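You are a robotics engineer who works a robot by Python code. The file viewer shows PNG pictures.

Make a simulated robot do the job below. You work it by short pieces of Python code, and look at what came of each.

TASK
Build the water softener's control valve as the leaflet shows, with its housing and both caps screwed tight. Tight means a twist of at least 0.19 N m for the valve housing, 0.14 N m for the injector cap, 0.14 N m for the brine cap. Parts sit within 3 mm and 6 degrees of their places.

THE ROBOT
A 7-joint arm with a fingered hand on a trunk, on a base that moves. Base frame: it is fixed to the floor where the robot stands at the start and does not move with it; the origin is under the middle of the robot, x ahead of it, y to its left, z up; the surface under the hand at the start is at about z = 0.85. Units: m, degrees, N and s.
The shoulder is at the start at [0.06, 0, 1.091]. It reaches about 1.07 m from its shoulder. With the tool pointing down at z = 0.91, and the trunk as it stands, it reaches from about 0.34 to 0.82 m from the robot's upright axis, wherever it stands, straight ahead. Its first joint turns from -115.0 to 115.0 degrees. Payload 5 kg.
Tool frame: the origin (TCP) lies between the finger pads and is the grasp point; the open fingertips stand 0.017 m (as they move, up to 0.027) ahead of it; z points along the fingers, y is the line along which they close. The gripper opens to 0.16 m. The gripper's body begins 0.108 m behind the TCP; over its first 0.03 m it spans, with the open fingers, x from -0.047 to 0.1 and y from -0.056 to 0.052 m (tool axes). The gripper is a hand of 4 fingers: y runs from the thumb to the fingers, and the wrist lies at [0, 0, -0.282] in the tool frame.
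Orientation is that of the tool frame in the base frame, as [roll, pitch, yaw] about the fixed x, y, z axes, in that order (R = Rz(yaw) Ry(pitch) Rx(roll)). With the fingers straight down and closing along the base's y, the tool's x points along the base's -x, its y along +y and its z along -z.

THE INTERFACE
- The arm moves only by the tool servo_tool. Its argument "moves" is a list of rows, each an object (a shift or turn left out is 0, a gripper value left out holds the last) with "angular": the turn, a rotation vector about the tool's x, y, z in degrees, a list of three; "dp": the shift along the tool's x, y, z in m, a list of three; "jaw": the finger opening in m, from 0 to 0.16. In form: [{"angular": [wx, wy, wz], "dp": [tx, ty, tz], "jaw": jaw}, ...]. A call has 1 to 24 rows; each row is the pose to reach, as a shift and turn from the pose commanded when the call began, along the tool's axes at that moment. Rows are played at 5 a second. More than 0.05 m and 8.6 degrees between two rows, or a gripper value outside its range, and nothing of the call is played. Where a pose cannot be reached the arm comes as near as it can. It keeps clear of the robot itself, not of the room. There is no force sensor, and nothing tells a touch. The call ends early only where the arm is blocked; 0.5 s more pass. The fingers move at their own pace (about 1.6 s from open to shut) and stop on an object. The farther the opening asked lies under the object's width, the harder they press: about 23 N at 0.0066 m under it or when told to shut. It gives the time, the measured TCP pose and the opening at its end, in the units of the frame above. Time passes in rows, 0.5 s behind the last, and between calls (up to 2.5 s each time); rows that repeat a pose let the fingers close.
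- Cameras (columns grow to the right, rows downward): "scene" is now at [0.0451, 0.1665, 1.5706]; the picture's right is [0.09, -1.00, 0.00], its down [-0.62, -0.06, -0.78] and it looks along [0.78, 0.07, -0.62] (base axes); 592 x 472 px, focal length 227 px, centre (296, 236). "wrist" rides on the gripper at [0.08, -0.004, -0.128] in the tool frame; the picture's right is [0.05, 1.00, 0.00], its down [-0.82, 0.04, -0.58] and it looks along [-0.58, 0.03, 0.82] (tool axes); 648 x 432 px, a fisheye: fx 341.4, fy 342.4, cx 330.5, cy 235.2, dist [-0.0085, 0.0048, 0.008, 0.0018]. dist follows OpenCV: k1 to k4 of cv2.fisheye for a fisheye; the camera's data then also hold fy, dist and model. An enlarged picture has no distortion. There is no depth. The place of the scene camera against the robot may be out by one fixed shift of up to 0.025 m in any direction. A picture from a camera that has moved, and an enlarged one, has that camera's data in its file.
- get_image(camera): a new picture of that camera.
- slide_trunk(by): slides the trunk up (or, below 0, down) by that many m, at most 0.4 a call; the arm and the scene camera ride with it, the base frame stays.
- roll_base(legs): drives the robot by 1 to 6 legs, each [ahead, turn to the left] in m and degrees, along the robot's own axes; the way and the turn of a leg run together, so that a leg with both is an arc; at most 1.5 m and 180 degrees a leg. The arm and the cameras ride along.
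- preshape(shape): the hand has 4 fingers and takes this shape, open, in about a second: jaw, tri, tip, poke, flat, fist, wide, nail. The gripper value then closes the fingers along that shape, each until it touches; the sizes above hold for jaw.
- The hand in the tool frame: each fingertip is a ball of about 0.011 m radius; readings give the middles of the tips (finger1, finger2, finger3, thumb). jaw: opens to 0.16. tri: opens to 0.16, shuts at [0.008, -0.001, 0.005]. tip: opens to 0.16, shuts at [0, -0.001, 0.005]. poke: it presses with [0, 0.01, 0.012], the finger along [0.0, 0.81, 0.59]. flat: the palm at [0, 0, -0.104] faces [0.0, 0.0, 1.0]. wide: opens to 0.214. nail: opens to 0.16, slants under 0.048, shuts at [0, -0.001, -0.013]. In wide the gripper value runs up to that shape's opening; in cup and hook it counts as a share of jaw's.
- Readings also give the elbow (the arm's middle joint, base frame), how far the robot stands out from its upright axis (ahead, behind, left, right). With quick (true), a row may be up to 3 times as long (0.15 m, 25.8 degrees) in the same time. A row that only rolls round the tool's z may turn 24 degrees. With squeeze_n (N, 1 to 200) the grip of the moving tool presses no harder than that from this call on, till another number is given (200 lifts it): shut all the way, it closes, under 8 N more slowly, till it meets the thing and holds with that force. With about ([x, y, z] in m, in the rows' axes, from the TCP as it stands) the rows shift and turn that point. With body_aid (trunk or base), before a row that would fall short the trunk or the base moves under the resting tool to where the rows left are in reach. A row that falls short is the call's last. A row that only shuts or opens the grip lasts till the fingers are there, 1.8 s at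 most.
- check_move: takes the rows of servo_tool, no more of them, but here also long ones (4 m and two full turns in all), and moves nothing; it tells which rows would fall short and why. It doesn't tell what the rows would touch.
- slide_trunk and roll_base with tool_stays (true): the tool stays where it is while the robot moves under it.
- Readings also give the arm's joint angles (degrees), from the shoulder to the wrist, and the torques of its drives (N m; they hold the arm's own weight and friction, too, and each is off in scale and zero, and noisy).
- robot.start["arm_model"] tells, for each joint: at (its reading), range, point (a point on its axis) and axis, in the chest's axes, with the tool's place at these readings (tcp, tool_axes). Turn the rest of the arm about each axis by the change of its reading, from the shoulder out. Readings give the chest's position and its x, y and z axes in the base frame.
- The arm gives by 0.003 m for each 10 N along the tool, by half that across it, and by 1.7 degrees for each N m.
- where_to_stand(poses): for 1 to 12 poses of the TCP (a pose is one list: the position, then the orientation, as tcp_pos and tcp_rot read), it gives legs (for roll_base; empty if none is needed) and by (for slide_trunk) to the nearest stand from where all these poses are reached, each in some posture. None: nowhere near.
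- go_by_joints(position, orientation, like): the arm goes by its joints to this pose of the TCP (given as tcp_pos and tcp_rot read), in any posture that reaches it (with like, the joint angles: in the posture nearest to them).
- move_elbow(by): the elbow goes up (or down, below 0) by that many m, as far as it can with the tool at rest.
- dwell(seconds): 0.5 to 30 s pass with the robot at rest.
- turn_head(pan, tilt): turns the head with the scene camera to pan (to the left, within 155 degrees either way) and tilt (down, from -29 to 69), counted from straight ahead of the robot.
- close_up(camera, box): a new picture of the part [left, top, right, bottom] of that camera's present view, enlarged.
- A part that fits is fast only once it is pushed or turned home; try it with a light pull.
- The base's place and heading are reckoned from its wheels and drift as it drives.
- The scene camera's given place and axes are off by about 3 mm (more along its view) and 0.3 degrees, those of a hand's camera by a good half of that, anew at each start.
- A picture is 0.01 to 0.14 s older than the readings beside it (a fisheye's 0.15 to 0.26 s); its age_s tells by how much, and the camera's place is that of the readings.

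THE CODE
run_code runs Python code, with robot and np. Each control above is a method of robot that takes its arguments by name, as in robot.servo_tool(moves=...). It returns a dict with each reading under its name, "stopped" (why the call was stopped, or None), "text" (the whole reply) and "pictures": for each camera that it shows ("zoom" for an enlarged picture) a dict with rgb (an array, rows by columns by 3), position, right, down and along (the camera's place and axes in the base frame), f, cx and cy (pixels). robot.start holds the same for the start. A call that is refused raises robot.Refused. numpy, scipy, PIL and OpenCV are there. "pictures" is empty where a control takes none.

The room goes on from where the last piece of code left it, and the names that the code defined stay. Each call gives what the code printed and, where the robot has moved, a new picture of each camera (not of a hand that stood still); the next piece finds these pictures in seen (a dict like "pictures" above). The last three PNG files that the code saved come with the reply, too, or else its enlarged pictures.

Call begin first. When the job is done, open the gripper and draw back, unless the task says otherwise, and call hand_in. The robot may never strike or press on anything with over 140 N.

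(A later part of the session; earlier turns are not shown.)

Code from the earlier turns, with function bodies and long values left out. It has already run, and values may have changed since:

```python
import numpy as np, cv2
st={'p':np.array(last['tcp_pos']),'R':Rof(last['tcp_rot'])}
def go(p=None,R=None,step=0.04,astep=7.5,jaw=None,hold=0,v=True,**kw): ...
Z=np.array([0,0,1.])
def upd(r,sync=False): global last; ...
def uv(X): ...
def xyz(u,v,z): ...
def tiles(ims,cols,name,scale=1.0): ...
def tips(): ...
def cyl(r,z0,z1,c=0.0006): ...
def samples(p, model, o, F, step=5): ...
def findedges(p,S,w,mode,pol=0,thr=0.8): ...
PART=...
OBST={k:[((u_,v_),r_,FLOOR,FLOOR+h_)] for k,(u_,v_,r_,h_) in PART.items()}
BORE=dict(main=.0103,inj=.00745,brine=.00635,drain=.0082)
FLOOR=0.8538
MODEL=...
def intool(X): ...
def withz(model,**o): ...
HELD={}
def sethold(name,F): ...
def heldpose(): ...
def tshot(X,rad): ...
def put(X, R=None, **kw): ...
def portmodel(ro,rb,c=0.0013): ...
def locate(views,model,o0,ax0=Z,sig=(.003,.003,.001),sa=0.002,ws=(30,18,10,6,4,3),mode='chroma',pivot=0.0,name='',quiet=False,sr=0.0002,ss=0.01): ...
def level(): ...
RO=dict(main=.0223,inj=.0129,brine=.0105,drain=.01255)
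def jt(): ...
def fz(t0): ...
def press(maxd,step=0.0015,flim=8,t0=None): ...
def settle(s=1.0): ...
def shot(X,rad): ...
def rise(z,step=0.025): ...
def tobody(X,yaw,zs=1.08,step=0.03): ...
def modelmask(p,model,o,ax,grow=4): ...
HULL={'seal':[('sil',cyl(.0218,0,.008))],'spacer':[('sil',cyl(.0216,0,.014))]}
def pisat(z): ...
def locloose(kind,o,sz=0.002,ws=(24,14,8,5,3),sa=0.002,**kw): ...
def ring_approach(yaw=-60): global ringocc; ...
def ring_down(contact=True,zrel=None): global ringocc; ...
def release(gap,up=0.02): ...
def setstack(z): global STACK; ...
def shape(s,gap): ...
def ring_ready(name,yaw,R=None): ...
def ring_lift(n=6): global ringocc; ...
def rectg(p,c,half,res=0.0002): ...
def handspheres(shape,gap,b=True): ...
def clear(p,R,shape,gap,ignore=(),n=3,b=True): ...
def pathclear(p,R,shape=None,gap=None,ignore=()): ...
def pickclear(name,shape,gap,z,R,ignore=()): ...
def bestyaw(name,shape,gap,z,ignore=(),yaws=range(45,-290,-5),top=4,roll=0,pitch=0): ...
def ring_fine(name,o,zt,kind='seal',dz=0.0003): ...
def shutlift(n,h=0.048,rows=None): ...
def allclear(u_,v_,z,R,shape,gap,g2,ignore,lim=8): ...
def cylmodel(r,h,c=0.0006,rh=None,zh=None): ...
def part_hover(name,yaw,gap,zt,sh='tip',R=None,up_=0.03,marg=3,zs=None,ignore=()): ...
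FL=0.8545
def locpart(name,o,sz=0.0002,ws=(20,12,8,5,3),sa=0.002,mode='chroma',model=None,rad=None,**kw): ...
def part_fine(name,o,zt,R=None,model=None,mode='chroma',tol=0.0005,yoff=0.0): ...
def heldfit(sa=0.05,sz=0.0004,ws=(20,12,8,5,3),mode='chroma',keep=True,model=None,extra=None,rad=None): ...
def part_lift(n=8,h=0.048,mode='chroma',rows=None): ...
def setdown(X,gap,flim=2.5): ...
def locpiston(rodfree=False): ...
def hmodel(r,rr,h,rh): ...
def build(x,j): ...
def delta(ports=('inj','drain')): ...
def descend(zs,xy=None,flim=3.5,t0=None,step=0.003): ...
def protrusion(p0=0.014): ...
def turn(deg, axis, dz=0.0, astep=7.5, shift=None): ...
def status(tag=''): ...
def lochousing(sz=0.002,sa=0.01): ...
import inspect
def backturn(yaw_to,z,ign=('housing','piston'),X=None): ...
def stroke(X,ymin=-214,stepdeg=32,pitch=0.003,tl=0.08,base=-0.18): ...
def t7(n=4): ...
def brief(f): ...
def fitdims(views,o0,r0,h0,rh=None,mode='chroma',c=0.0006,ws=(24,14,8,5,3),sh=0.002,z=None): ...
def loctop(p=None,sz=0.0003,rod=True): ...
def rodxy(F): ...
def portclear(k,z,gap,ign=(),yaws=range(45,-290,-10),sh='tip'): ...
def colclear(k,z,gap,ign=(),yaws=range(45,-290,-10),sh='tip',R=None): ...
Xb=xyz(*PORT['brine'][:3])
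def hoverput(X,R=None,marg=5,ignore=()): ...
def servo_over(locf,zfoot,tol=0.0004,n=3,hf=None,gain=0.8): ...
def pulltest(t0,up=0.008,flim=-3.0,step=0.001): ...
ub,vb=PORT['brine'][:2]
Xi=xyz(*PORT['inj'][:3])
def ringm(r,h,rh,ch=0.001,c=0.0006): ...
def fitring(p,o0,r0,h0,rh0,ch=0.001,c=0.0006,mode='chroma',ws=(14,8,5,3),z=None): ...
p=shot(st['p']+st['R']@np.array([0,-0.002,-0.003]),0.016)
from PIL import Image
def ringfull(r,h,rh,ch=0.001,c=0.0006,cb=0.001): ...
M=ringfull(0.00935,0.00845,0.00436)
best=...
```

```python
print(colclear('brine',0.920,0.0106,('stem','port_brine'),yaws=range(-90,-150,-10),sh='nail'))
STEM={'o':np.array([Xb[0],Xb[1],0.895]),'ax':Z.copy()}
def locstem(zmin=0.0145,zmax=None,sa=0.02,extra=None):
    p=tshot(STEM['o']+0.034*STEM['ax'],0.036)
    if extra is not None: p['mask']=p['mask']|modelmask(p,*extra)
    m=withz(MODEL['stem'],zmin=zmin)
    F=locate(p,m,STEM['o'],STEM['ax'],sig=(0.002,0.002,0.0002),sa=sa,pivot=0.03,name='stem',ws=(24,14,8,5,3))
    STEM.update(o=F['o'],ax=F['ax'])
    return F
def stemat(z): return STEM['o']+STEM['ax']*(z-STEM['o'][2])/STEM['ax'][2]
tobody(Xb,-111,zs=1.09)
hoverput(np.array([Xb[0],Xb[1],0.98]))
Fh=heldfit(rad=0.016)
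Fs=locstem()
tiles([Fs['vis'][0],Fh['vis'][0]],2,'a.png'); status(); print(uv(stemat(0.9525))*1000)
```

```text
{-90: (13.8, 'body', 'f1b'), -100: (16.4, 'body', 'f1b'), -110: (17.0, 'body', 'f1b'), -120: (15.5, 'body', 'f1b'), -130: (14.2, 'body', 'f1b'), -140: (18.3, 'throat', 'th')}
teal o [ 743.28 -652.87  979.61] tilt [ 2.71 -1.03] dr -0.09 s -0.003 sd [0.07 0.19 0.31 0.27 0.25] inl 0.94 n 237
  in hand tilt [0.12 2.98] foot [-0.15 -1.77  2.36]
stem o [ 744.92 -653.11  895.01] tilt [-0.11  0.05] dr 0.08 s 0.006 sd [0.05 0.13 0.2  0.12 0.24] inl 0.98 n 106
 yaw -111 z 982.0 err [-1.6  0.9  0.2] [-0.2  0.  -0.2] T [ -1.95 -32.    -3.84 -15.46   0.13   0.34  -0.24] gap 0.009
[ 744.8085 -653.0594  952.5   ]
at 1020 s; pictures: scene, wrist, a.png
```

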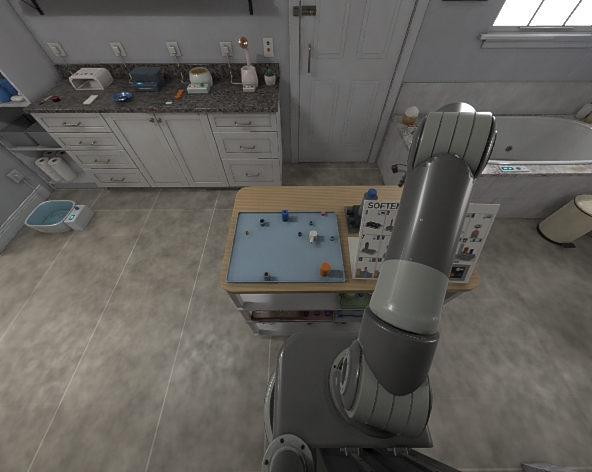

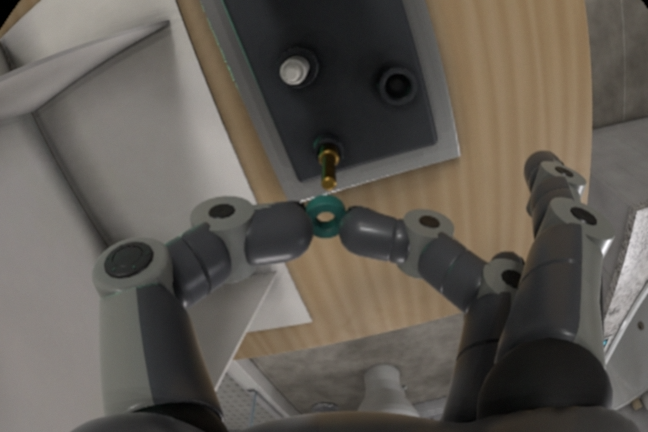

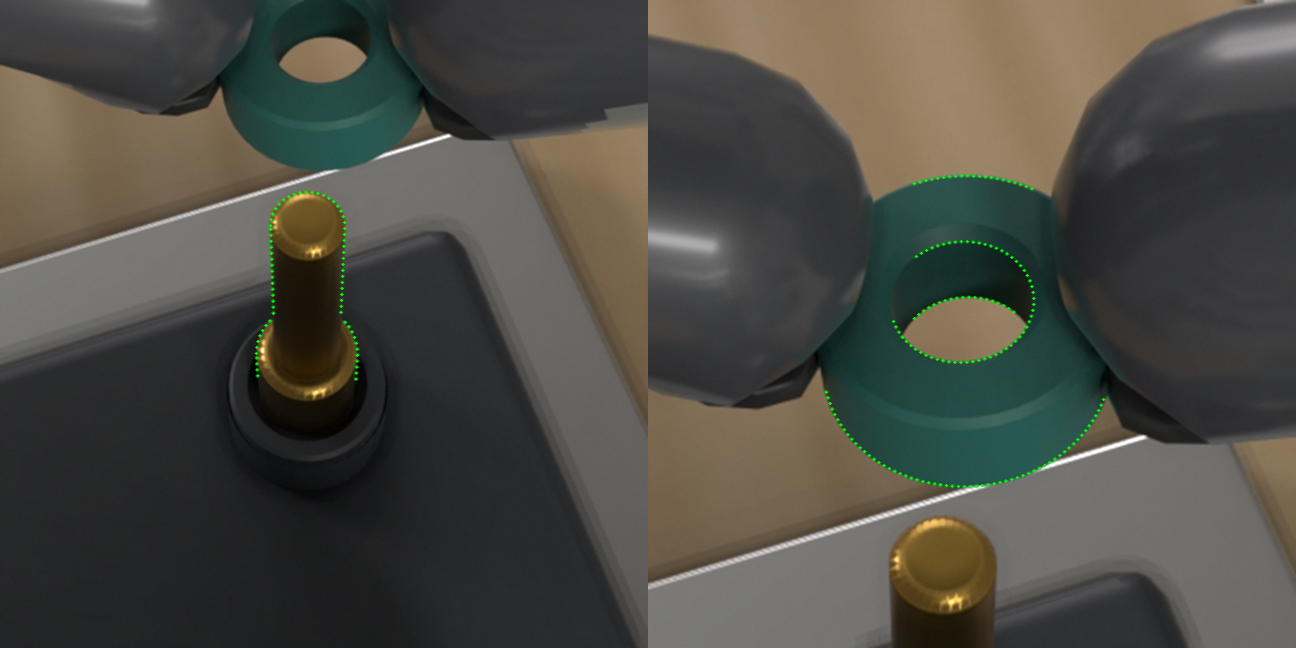

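```python
put(stemat(0.9565),level(),step=0.008,v=False)
Fh=heldfit(rad=0.016)
def locstem2():
    p=tshot(STEM['o']+0.036*Z,0.032)
    F=locate(p,withz(MODEL['stem'],zmin=0.0145),STEM['o'],STEM['ax'],sig=(0.002,0.002,0.0002),sa=0.003,pivot=0.03,name='stem',ws=(24,14,8,5,3))
    STEM.update(o=F['o'],ax=F['ax'])
    F=dict(F); F['o']=stemat(0.9525)
    return F
Fs=servo_over(locstem2,None,tol=0.0005)
tiles([Fs['vis'][0],Fh['vis'][0]],2,'a.png'); status()
```

```text
teal o [ 744.46 -653.02  956.27] tilt [-0.84  0.33] dr -0.08 s -0.001 sd [0.05 0.19 0.32 0.28 0.26] inl 0.85 n 242
  in hand tilt [0.13 2.08] foot [-0.23 -2.12  2.57]
stem o [ 744.56 -653.79  895.02] tilt [-0.13  0.05] dr 0.12 s 0.005 sd [0.04 0.14 0.2  0.12 0.17] inl 1.00 n 59
  e [-0.03 -0.72]
stem o [ 744.56 -654.4   895.04] tilt [-0.16  0.05] dr 0.13 s 0.005 sd [0.04 0.14 0.2  0.12 0.17] inl 1.00 n 60
  e [-0.04 -0.76]
stem o [ 744.38 -653.96  895.05] tilt [-0.15  0.04] dr 0.12 s 0.005 sd [0.04 0.14 0.2  0.12 0.17] inl 1.00 n 64
  e [-0.18  0.28]
 yaw -111 z 958.9 err [-0.6  1.8  0.6] [-0.  -0.  -0.3] T [ -2.28 -32.11  -3.4  -15.29   0.17   0.24  -0.19] gap 0.0095
at 1025 s; pictures: scene, wrist, a.png
```

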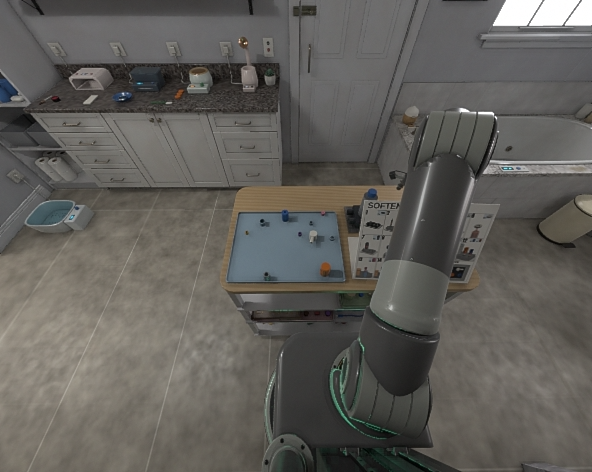

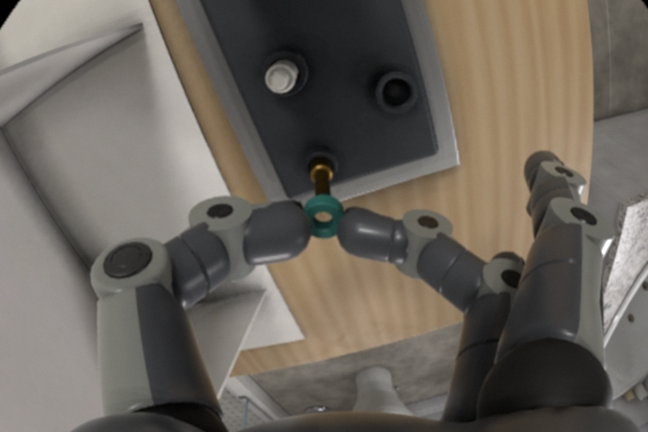

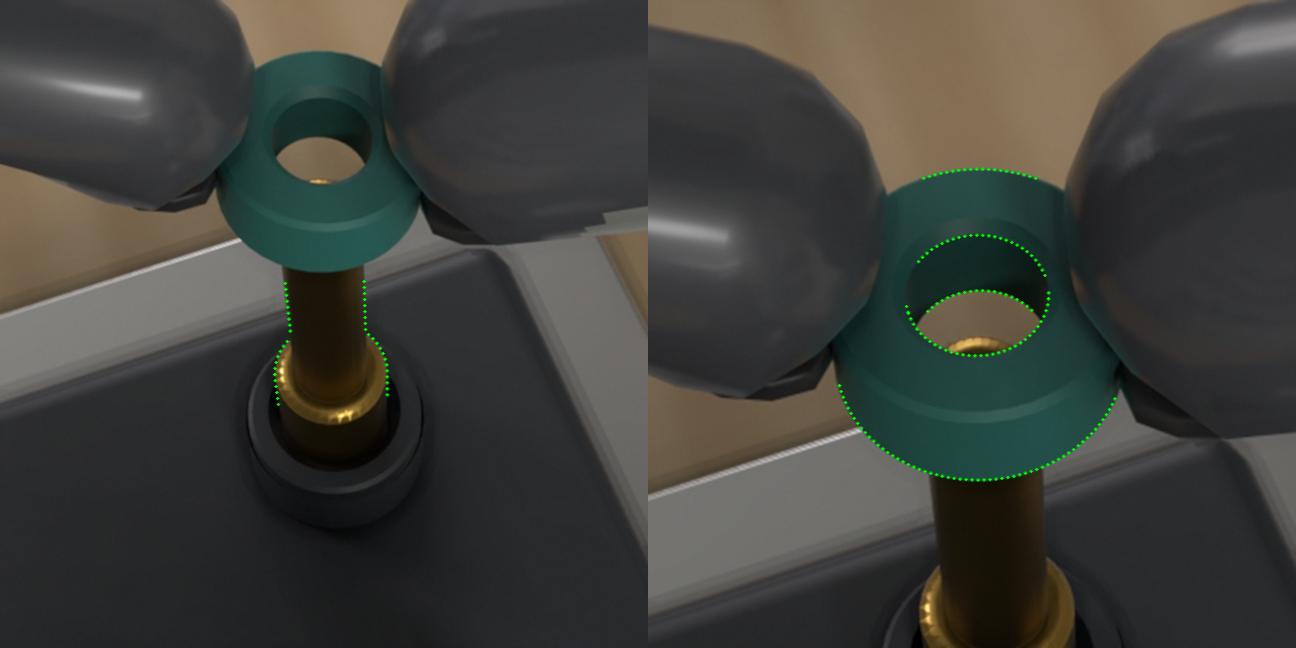

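```python
settle(); t0=jt()
d=press(0.014,step=0.002,flim=2.5,t0=t0)
p=shot(heldpose()[0],0.022); status()
```

```text
down 2.0  zerr -0.1  F 0.5 gap 0.0095
down 4.0  zerr -0.2  F 0.6 gap 0.0095
down 6.0  zerr -0.7  F 0.5 gap 0.0095
down 8.0  zerr -1.2  F -0.5 gap 0.0095
down 10.0  zerr -0.4  F -0.1 gap 0.0095
down 12.0  zerr -1.1  F -0.1 gap 0.0091
down 14.0  zerr -0.5  F 0.6 gap 0.0091
 yaw -111 z 944.9 err [-0.1  2.  -0.4] [ 0.1  0.  -0.1] T [ -2.12 -32.07  -3.52 -15.42   0.15   0.27  -0.15] gap 0.0091
at 1030 s; pictures: scene, wrist, 1552_zoom.png
```

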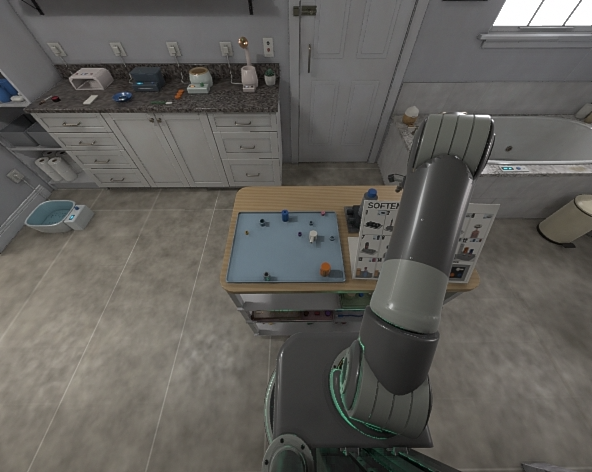

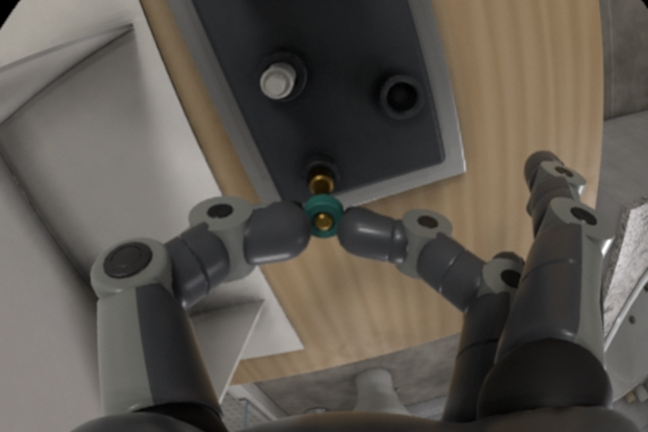

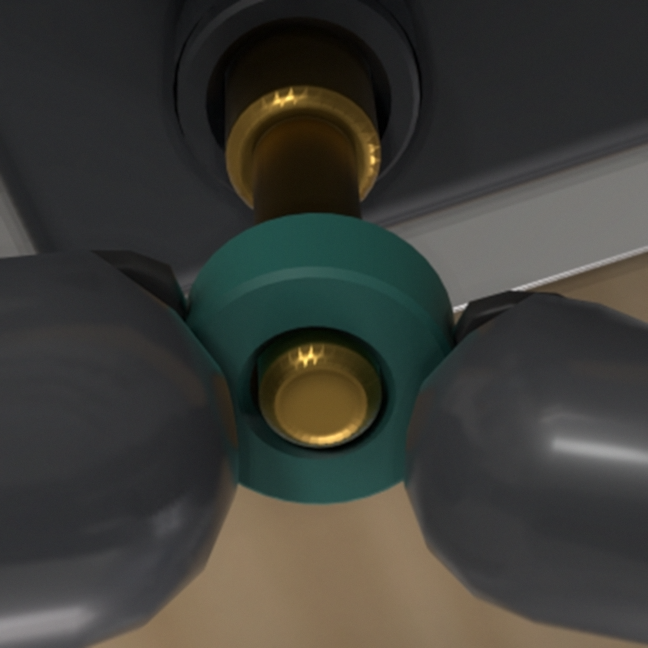

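```python
d=press(0.021,step=0.003,flim=2.5,t0=t0)
if fz(t0)<2.5: d=press(0.007,step=0.001,flim=4.5,t0=t0)
print(heldpose()[0])
p=shot(heldpose()[0]+0.005*Z,0.026); status()
```

```text
down 3.0  zerr -0.5  F 0.6 gap 0.0091
down 6.0  zerr -0.0  F 0.2 gap 0.0091
down 9.0  zerr -1.0  F -0.6 gap 0.0091
down 12.0  zerr 0.1  F -0.0 gap 0.0091
down 15.0  zerr -1.2  F -0.4 gap 0.0091
down 18.0  zerr -1.8  F -0.0 gap 0.0091
down 21.0  zerr -0.3  F 0.1 gap 0.0091
down 1.0  zerr -1.7  F 0.6 gap 0.0091
down 2.0  zerr -0.8  F 0.4 gap 0.0091
down 3.0  zerr -0.6  F 0.7 gap 0.0091
down 4.0  zerr 0.1  F 1.9 gap 0.0092
down 5.0  zerr 1.0  F 3.4 gap 0.0092
down 6.0  zerr 2.4  F 5.0 gap 0.0094
[ 0.9872 -0.0865  0.9153]
 yaw -111 z 917.9 err [-0.7  0.6  2.4] [ 0.1  0.  -0.2] T [ -1.71 -29.65  -3.48 -12.77   0.1    0.27  -0.15] gap 0.0094
at 1037 s; pictures: scene, wrist, 1568_zoom.png
```

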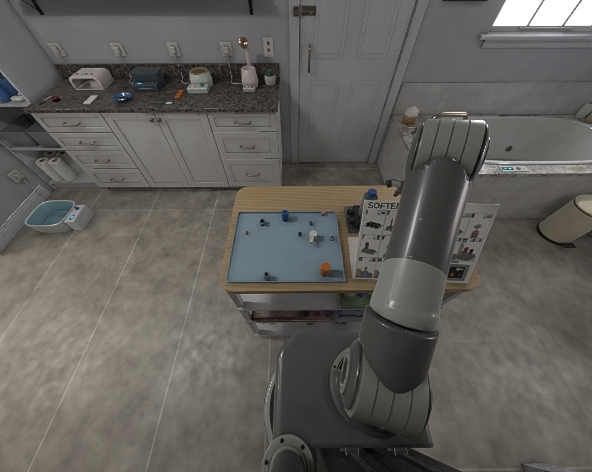

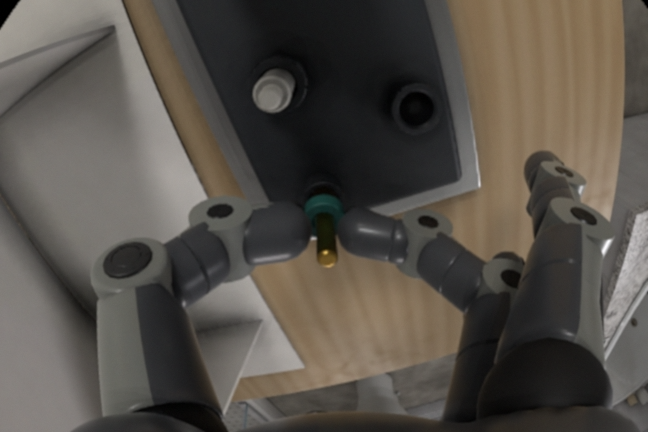

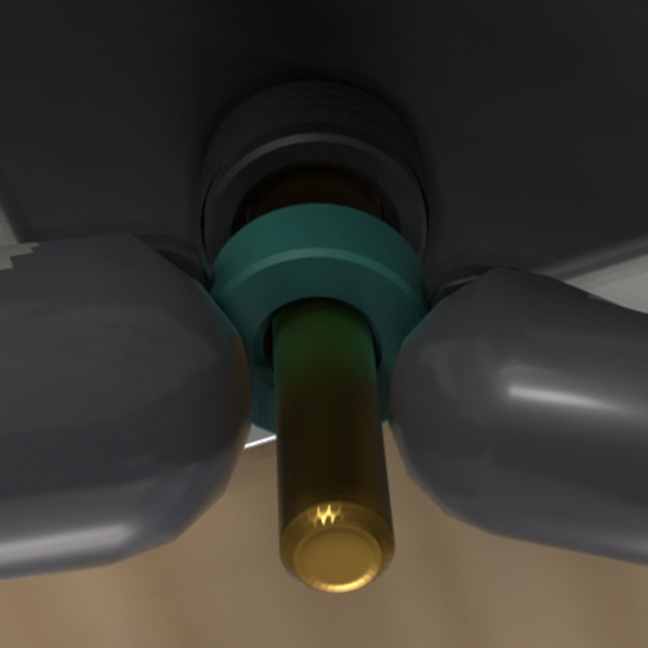

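```python
go(st['p']+0.0025*Z,v=False); print(fz(t0))
release(0.032,0.045)
OBST['teal']=[((ub,vb),0.0095,0.918,0.927)]
p=shot(STEM['o']+0.03*Z,0.034)
pm=dict(p); pm['mask']=p['mask']|modelmask(p,[('sil',cyl(0.0042,0.03,0.058))],STEM['o'],STEM['ax'],5)
Ft=locate(pm,[('sil',cyl(0.00935,0,0.00845))],stemat(0.9182),sig=(0.002,0.002,0.002),sa=0.03,pivot=0.004,name='teal')
tiles(Ft['vis'],1,'a.png')
```

```text
0.7605274602629783
teal o [ 744.03 -654.05  918.  ] tilt [-1.43  0.43] dr 0.06 s 0.001 sd [0.2  0.71 1.59 0.73 1.36] inl 0.99 n 118
at 1042 s; pictures: scene, wrist, a.png
```

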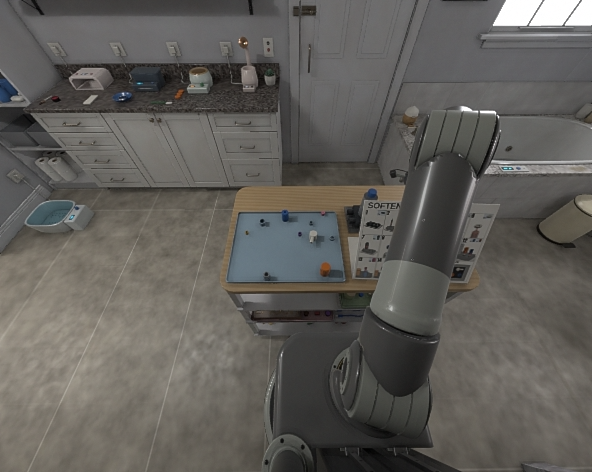

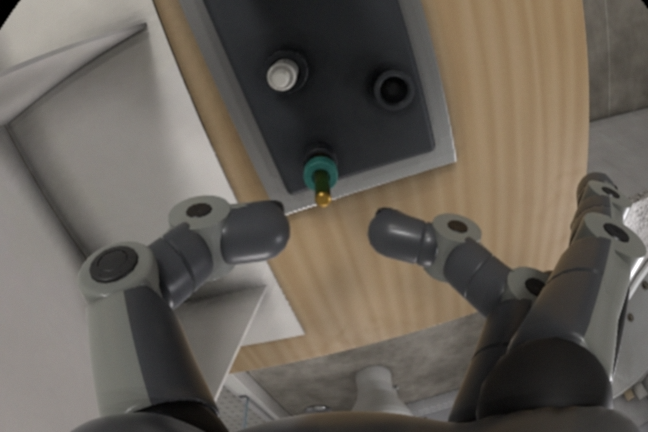

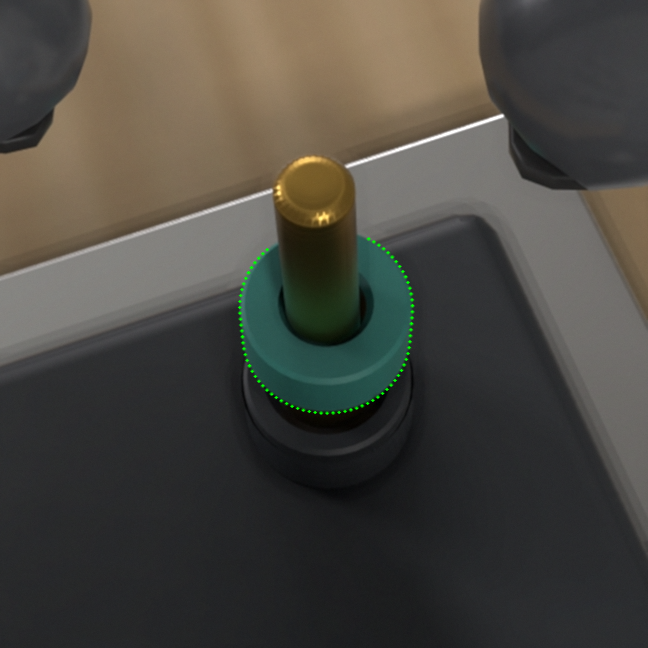

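```python
rise(1.10)
print(bestyaw('yellow','tip',0.028,FLOOR+0.0185,top=8))
```

```text
[(29.5, -255, 'rimL', 'th'), (18.2, -230, 'rimL', 'th'), (12.1, -90, 'rimF', 'f3'), (12.0, -65, 'rimL', 'f1b'), (11.0, -205, 'rimL', 'th'), (9.0, 35, 'rimL', 'f1b'), (9.0, -35, 'rimL', 'f3b'), (8.7, -180, 'rimL', 'th')]
at 1043 s; pictures: scene, wrist
```

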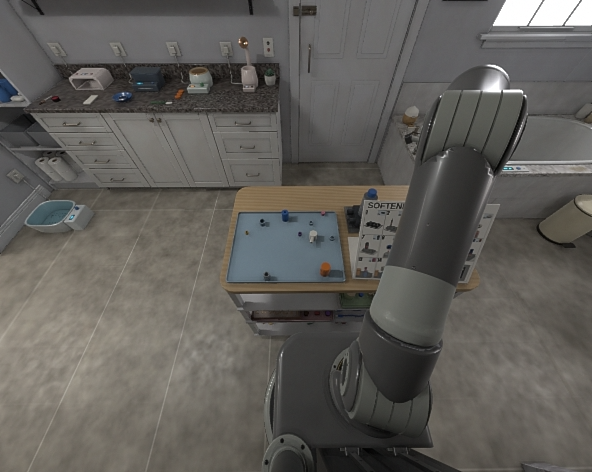

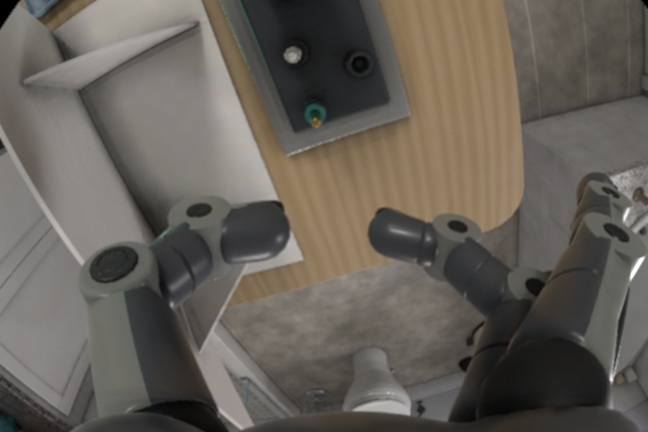

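```python
part_hover('yellow',-225,0.028,0.0195,up_=0.022,zs=1.10)
yu,yv=PART['yellow'][:2]
p=shot(xyz(yu,yv,FL+0.007),0.02)
F=fitring(p,xyz(yu,yv,FL),0.007,0.014,0.0044,ws=(36,24,14,8,5,3))
tiles(F['vis'],1,'a.png'); status()
```

```text
q [-54.5, 56.7, -35.0, 79.7, 18.1, 64.5, 128.8] elbow [ 0.3596 -0.1016  1.3782]
uv [686.74 -17.18 854.5 ] r h rh [ 7.   14.63  4.36] sd [0.03 0.01 0.02 0.08 0.01] inl 0.96 n 269
 yaw -225 z 895.3 err [-0.3  2.5 -1. ] [-0.1 -0.2 -0.2] T [ -1.82 -31.16  -8.71 -12.86   0.04   0.51  -0.19] gap 0.0276
at 1056 s; pictures: scene, wrist, a.png
```

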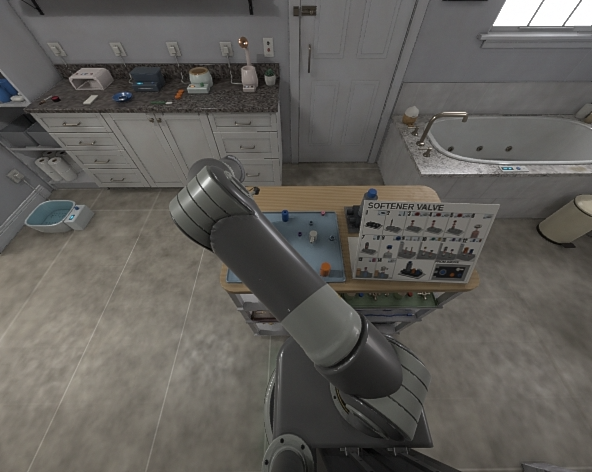

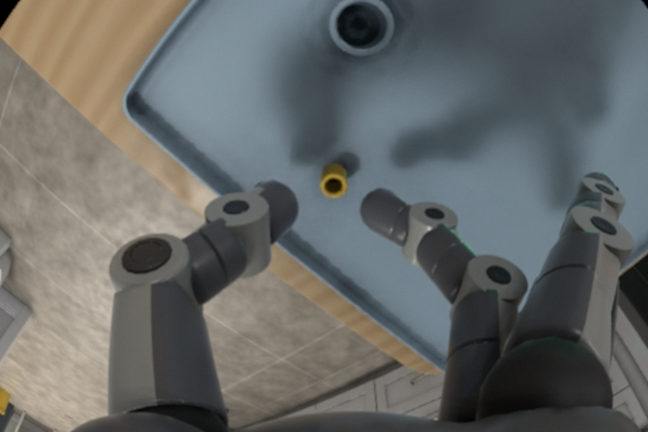

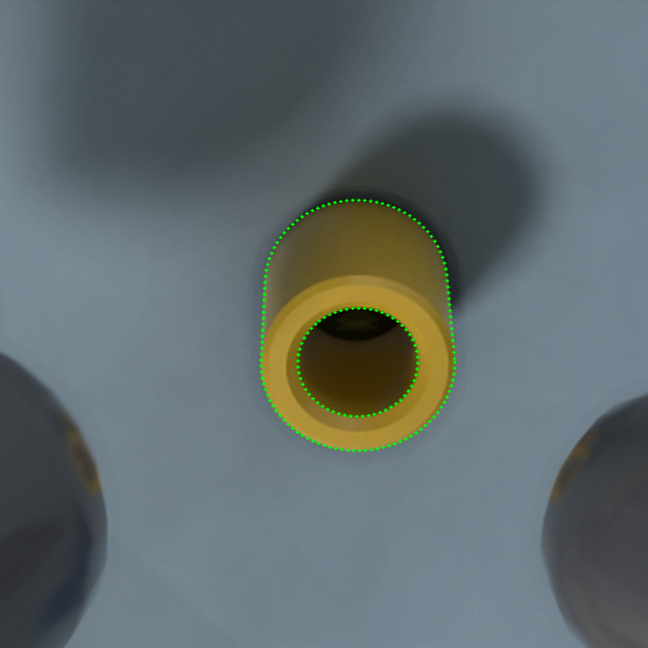

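```python
MODEL['yellow']=F['model']; HULL['yellow']=[('sil',cyl(0.0075,-0.0003,0.015))]
PART['yellow']=(yu,yv,0.007,0.0146)
def lowpick(name,o,ztouch=0.0185,tol=0.0005):
    """tip pinch brought down till it just touches the tray, centred on the part"""
    F=part_fine(name,o,0.0205)
    settle(); t0=jt()
    press(0.003,step=0.001,flim=1.5,t0=t0)
    f=fz(t0)
    if f>1.5: go(st['p']+(f*0.00025)*Z,v=False)
    F=locpart(name,F['o']); e=intool(F['o']); print('ready',np.round(e*1000,2),'F %.1f'%fz(t0))
    if abs(e[0])>0.0007:
        go(st['p']+st['R']@np.array([0.8*e[0],0,0])+0.001*Z,v=False); go(st['p']-0.001*Z,v=False)
        F=locpart(name,F['o']); e=intool(F['o']); print('ready2',np.round(e*1000,2),'F %.1f'%fz(t0))
    sethold(name,F); HELD['part']=name; HELD['zg']=e[2]-0.005
    tiles(F['vis'],1,'a.png')
    return F,e
F,e=lowpick('yellow',F['o'])
if abs(e[0])<0.0008:
    F=part_lift(6,0.048); status()
```

```text
yellow o [686.52 -16.78 854.56] tilt [-0.06  0.08] dr -0.01 s 0.008 sd [0.08 0.07 0.19 0.09 0.09] inl 0.97 n 292
[-0.4421 -0.1277 -0.    ]
gap 0.0276 [[29.5, 125.0, -15.0], [-0.8, 24.5, 6.4], [-30.6, 124.0, -14.7], [0.1, -26.6, 3.7]]
down 1.0  zerr -1.4  F -0.5 gap 0.0276
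down 2.0  zerr -0.4  F 0.1 gap 0.0276
down 3.0  zerr 0.5  F 3.1 gap 0.0279
yellow o [686.86 -17.13 854.51] tilt [0.   0.04] dr -0.01 s -0.003 sd [0.08 0.08 0.19 0.09 0.09] inl 0.95 n 293
ready [ 0.05 -0.12 18.26] F 2.5
gap 0.0079 [[30.2, 100.5, 1.9], [0.0, 13.9, 5.1], [-30.5, 100.9, 2.5], [0.0, -18.0, 4.5]]
yellow o [686.3  -17.58 900.44] tilt [5.24 2.07] dr -0.07 s -0.001 sd [0.15 0.14 0.33 0.27 0.26] inl 0.98 n 127
  in hand tilt [ 2.23 -5.15] foot [-0.03  0.59 18.33]
 yaw -225 z 918.8 err [-0.8  3.  -0.5] [-0.1 -0.2 -0.2] T [ -1.89 -31.19  -8.44 -12.46   0.05   0.43  -0.19] gap 0.0078
at 1063 s; pictures: scene, wrist, a.png, b.png
```

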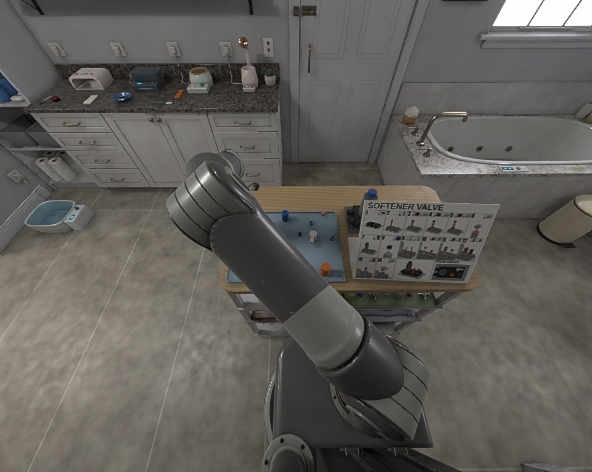

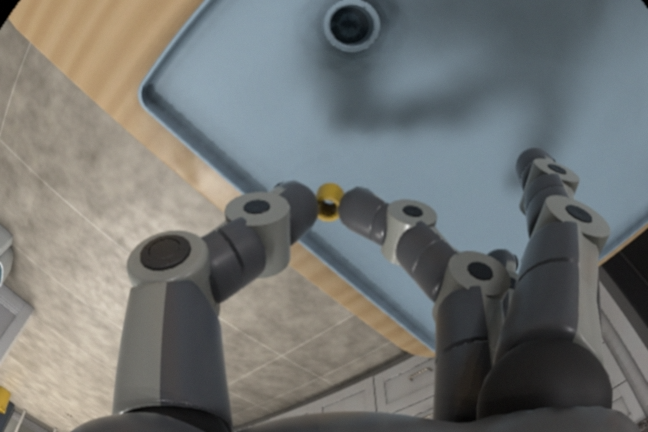

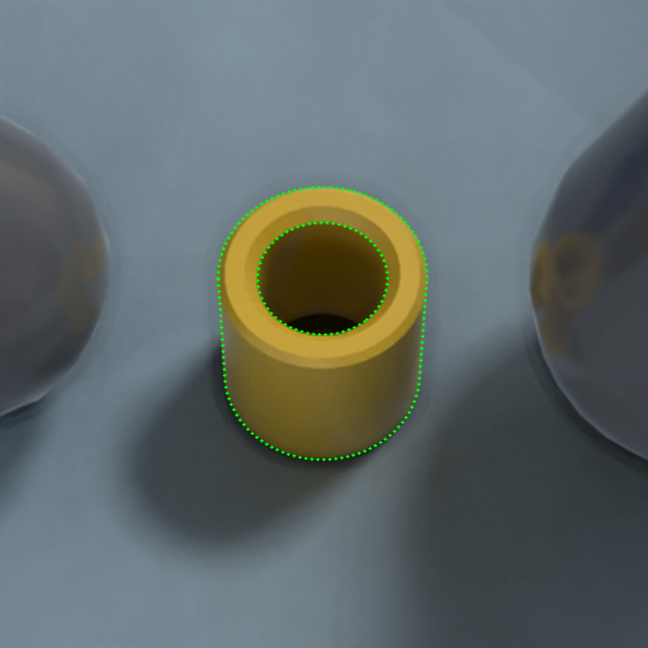

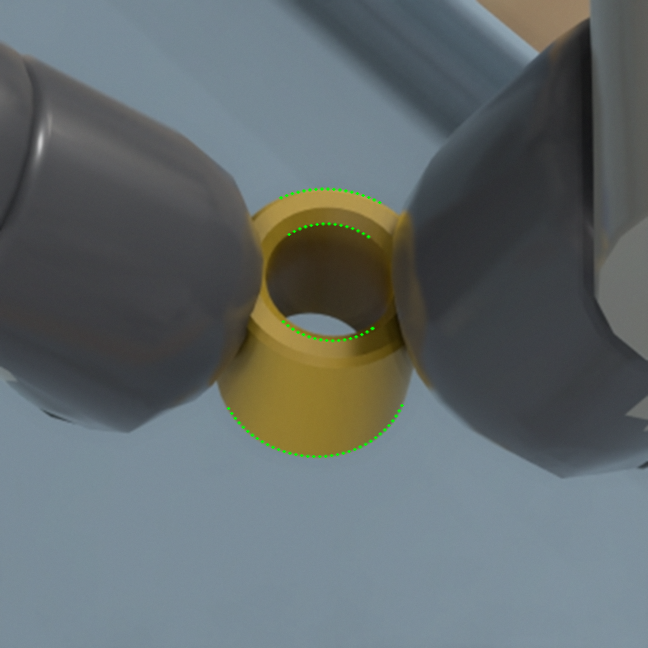

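```python
MODEL['yellow']=[('sil',cyl(0.007,0,0.0146)),('circ',[(0.00436,0.0136)],{'mode':'gray'}),('circ',[(0.00436,0.001)],{'mode':'gray','arc':(-1,-0.85)})]
go(st['p']-0.02*Z,step=0.008,v=False)
for i in range(2):
    upd(robot.dwell(seconds=3))
    Fh=heldfit(sa=0.05,sz=0.0004,rad=0.016); tips()
tiles(Fh['vis'],1,'a.png')
```

```text
yellow o [686.3  -17.2  880.05] tilt [3.19 2.  ] dr -0.04 s -0.007 sd [0.15 0.13 0.33 0.23 0.24] inl 1.00 n 136
  in hand tilt [ 0.84 -3.66] foot [-0.3   0.32 18.71]
gap 0.0092 [[30.4, 96.7, 3.9], [0.0, 13.9, 5.1], [-29.8, 94.2, 3.9], [0.0, -17.1, 4.1]]
yellow o [686.2  -17.09 879.77] tilt [3.07 2.01] dr -0.04 s -0.005 sd [0.15 0.14 0.33 0.24 0.25] inl 1.00 n 136
  in hand tilt [ 0.75 -3.58] foot [-0.45  0.32 19.  ]
gap 0.0092 [[30.4, 96.7, 3.9], [0.0, 13.9, 5.1], [-29.8, 94.2, 3.9], [0.0, -17.1, 4.1]]
at 1072 s; pictures: scene, wrist, a.png
```

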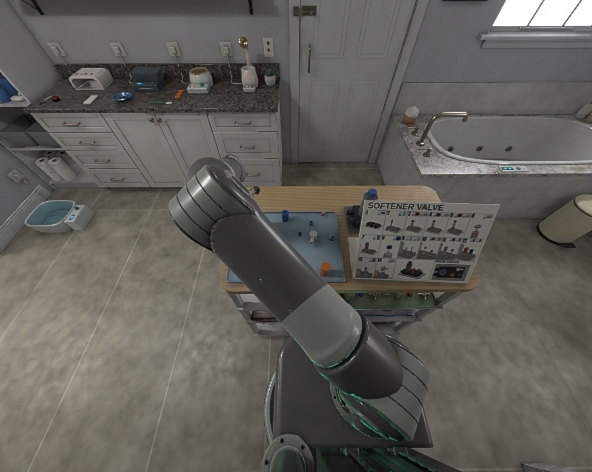

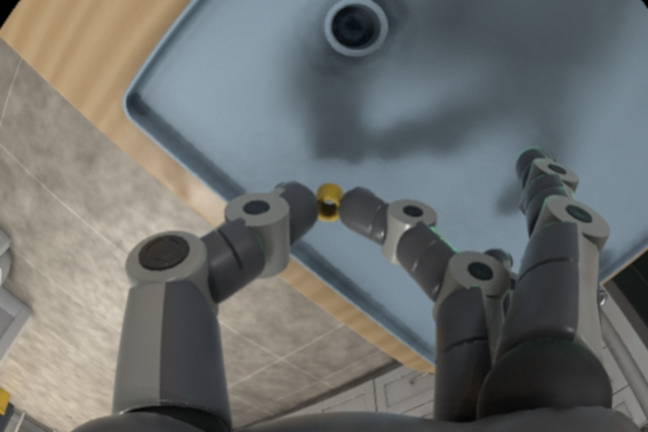

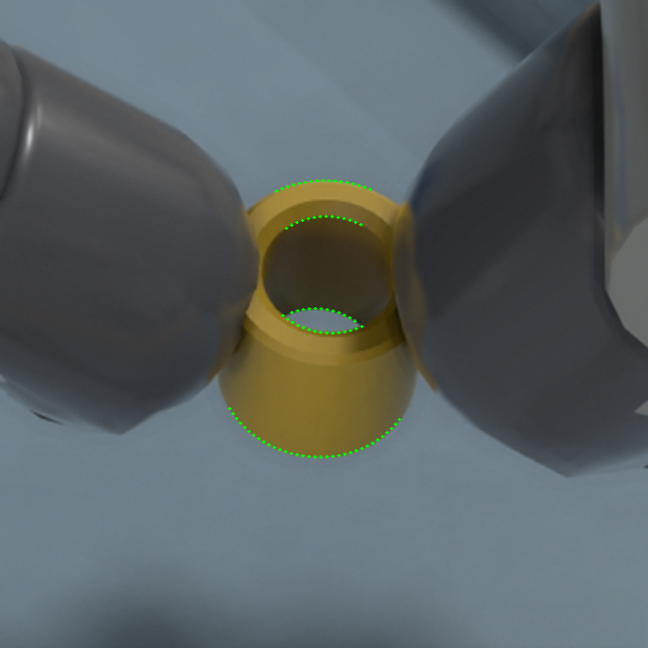

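```python
def fixdepth(zf):
    """slide the held part's estimate along the camera ray so that its foot lies at tool z=zf"""
    c=np.array([0.08,-0.004,-0.128]); o=HELD['o']; HELD['o']=c+(o-c)*(zf-c[2])/(o[2]-c[2])
fixdepth(0.0185)
THR={'o':np.array([Xi[0],Xi[1],0.895]),'ax':Z.copy()}
def locthroat(sa=0.01,zt=0.934,extra=None,rad=0.028):
    p=tshot(THR['o']+0.026*Z,rad)
    if extra is not None: p['mask']=p['mask']|modelmask(p,*extra)
    F=locate(p,withz(MODEL['throat'],zmin=0.0145),THR['o'],THR['ax'],sig=(0.002,0.002,0.0002),sa=sa,pivot=0.028,name='throat',ws=(24,14,8,5,3))
    THR.update(o=F['o'],ax=F['ax'])
    F=dict(F); F['o']=THR['o']+THR['ax']*(zt-THR['o'][2])/THR['ax'][2]
    return F
tobody(Xi,-138,zs=1.09)
hoverput(np.array([Xi[0],Xi[1],0.958]))
Fh=heldfit(rad=0.016,sz=0.0002); fixdepth(0.0185)
Ft=locthroat(sa=0.01)
tiles([Ft['vis'][0],Fh['vis'][0]],2,'a.png'); status(); print(uv(Ft['o'])*1000)
print(clear(np.array([Xi[0],Xi[1],0.926+0.018]),level(),'tip',0.01,ignore=('throat','port_inj'),n=3))
```

```text
yellow o [ 743.05 -593.9   957.83] tilt [-1.12 -0.72] dr -0.11 s -0.011 sd [0.09 0.08 0.19 0.3  0.31] inl 0.87 n 134
  in hand tilt [-0.57 -3.79] foot [ 0.27  0.41 18.67]
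throat o [ 743.61 -595.95  895.01] tilt [-0.23 -0.  ] dr 0.14 s 0.002 sd [0.08 0.07 0.2  0.38 0.32] inl 1.00 n 80
 yaw -138 z 976.5 err [ 0.9  1.8 -1.3] [-0.   0.1 -0.4] T [ -1.8  -31.47  -4.89 -15.49   0.15   0.45  -0.16] gap 0.0092
[ 743.4588 -595.9518  934.    ]
[(22.7, 'stem', 'f2'), (25.2, 'teal', 'f2'), (25.5, 'housing', 'th')]
at 1083 s; pictures: scene, wrist, a.png
```

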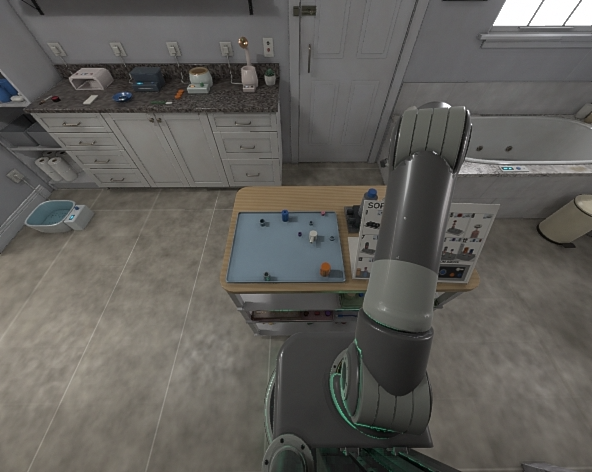

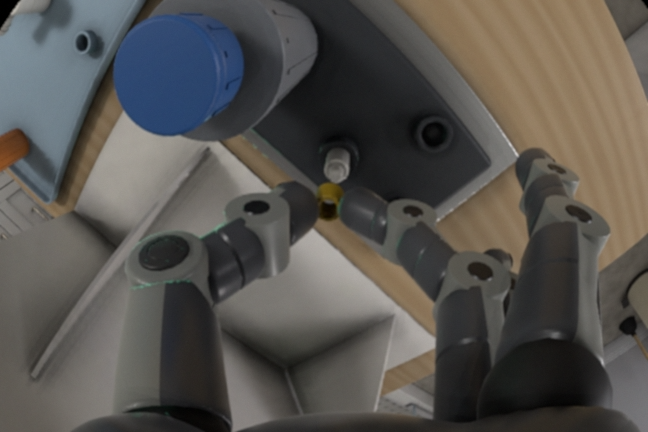

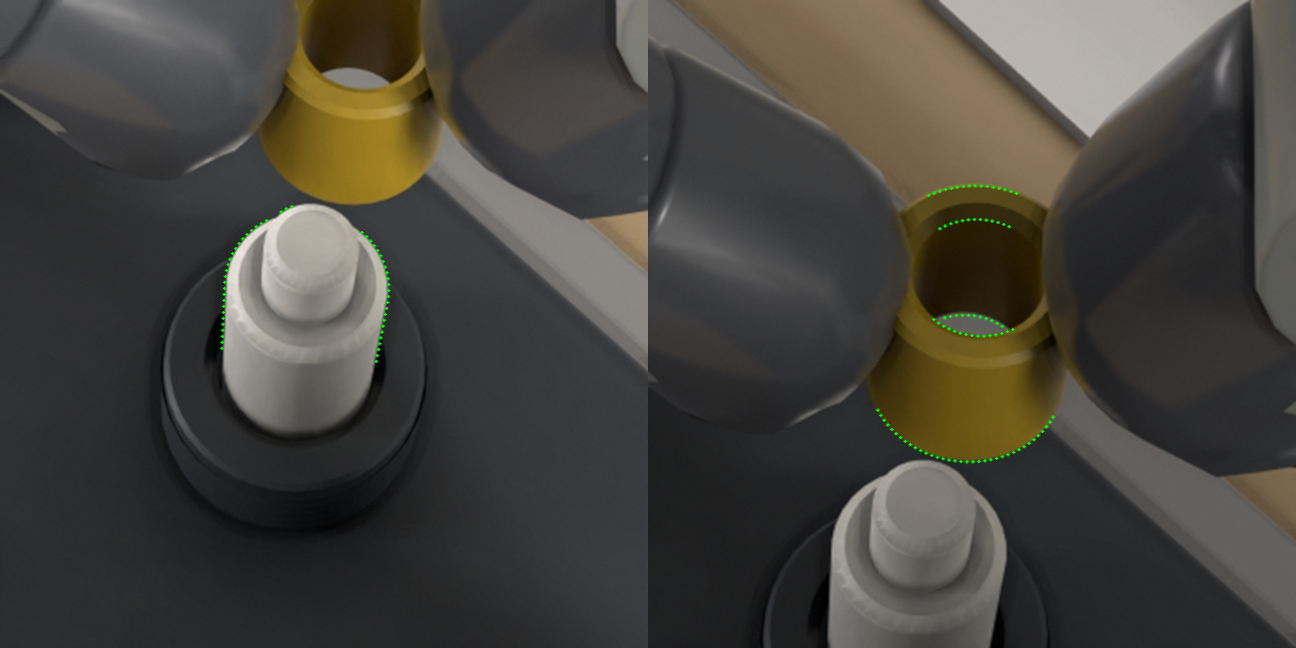

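```python
brief(portmodel); print(portmodel(RO['inj'],BORE['inj']))
def locrim(k,X,hide,rad=None,arc=(-0.3,1)):
    """outer rim of a port whose bore is filled; hide = list of (r,z0,z1) cylinders on its axis"""
    p=tshot(X,rad or RO[k]*1.3+0.006)
    for (r_,z0,z1) in hide: p['mask']=p['mask']|modelmask(p,[('sil',cyl(r_,z0,z1))],np.array([X[0],X[1],0.0]),Z,10)
    m=[portmodel(RO[k],BORE[k])[0]]
    return locate(p,m,X,sig=(0.002,0.002,0.0001),sa=0.002,ws=(24,14,8,5,3),name=k,sr=0.0001)
Xp=np.array([Ft['o'][0],Ft['o'][1],Xi[2]])
Fp=locrim('inj',Xp,[(0.0078,0.907,0.927),(0.0046,0.92,0.935)])
NUBOFF=Ft['o']-Fp['o']; NUBOFF[2]=0; print(uv(NUBOFF)*1000)
tiles(Fp['vis'],1,'a.png')
```

```text
portmodel 'circ' rb, c 1 'gray' ('pol', 'mode') 'circ' ro 0.0005 0 -1 'gray' True ('pol', 'mode', 'out') <RETURN_VALUE>
[('circ', [(0.00745, -0.0013)], {'pol': 1, 'mode': 'gray'}), ('circ', [(0.0124, 0)], {'pol': -1, 'mode': 'gray', 'out': True})]
Traceback (most recent call last):
  File "code185", line 7, in locrim
    return locate(p,m,X,sig=(0.002,0.002,0.0001),sa=0.002,ws=(24,14,8,5,3),name=k,sr=0.0001)
  File "code45", line 12, in locate
    F=fitmodel(views,build,np.r_[c0,a0,0,0],np.r_[sig,sa,sa,sr,ss],ws=ws,mode=mode,step=4)
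  File "code30", line 83, in fitmodel
    s=least_squares(f,(x-x0)/sig,max_nfev=15,diff_step=None);x=x0+s.x*sig;f(s.x)
  File "code30", line 81, in f
    r=np.concatenate(res);f.r=r;sc=max(0.7,w/5)
ValueError: need at least one array to concatenate
at 1083 s; pictures: 1615_zoom.png
```

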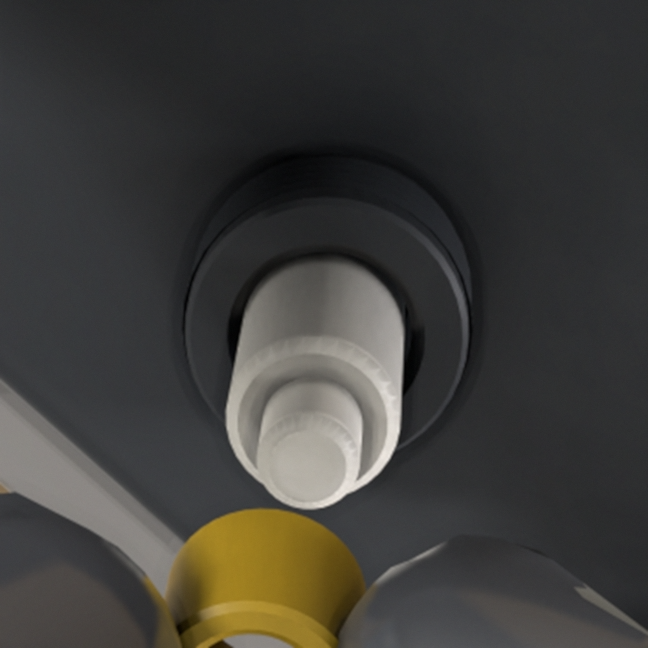

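```python
def locrim(k,X,hide,rad=None):
    p=tshot(X,rad or RO[k]*1.3+0.006)
    for (r_,z0,z1) in hide: p['mask']=p['mask']|modelmask(p,[('sil',cyl(r_,z0,z1))],np.array([X[0],X[1],0.0]),Z,10)
    m=[portmodel(RO[k],BORE[k])[1]]
    return locate(p,m,X,sig=(0.002,0.002,0.0001),sa=0.002,ws=(16,10,6,4,3),name=k,sr=0.0001)
HI=[(0.0078,0.907,0.927),(0.0046,0.92,0.935)]
Fp=locrim('inj',Xp,HI)
NUBOFF=Ft['o']-Fp['o']; NUBOFF[2]=0; print(uv(NUBOFF)*1000)
v0=Fp['vis'][0]
put(Ft['o']+0.0035*Z,level(),step=0.008,v=False)
Fh=heldfit(rad=0.016,sz=0.0002); fixdepth(0.0185)
def tgt():
    global Fp
    Fp=locrim('inj',Fp['o'],HI); F=dict(Fp); F['o']=Fp['o']+NUBOFF*0.6; return F
Fx=servo_over(tgt,None,tol=0.0004)
Ft2=locthroat(sa=0.002)
print('throat-based e',uv(Ft2['o']-heldpose()[0])*1000)
tiles([v0,Fx['vis'][0],Fh['vis'][0],Ft2['vis'][0]],2,'a.png',0.8); status()
```

```text
inj o [ 743.62 -596.34  906.96] tilt [-0.02 -0.  ] dr 0.00 s 0.001 sd [0.04 0.03 0.1  0.11 0.11] inl 0.89 n 157
[-0.1578  0.3905  0.    ]
yellow o [ 743.22 -596.16  937.36] tilt [0.44 0.46] dr -0.06 s -0.009 sd [0.1  0.08 0.19 0.3  0.3 ] inl 0.84 n 128
  in hand tilt [ 0.07 -3.84] foot [ 0.05  0.41 18.64]
inj o [ 743.75 -596.51  906.96] tilt [-0.01 -0.02] dr -0.00 s -0.001 sd [0.04 0.03 0.1  0.11 0.11] inl 0.90 n 170
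  e [ 0.37 -0.17]
inj o [ 744.05 -596.65  906.96] tilt [-0.01 -0.02] dr -0.00 s -0.000 sd [0.04 0.03 0.1  0.11 0.11] inl 0.91 n 170
  e [ 0.38 -0.17]
inj o [ 743.52 -595.77  906.96] tilt [-0.   -0.02] dr -0.00 s -0.000 sd [0.04 0.03 0.1  0.11 0.11] inl 0.89 n 170
  e [-0.46  0.84]
throat o [ 743.23 -595.63  895.01] tilt [-0.23 -0.01] dr 0.11 s 0.002 sd [0.21 0.17 0.2  0.11 0.11] inl 0.92 n 48
throat-based e [-0.4393  0.0791 -3.5023]
 yaw -138 z 956.0 err [-0.9  1.1  0. ] [-0.2 -0.1  0. ] T [ -2.28 -31.93  -5.02 -14.85   0.06   0.43  -0.15] gap 0.0092
at 1089 s; pictures: scene, wrist, a.png
```

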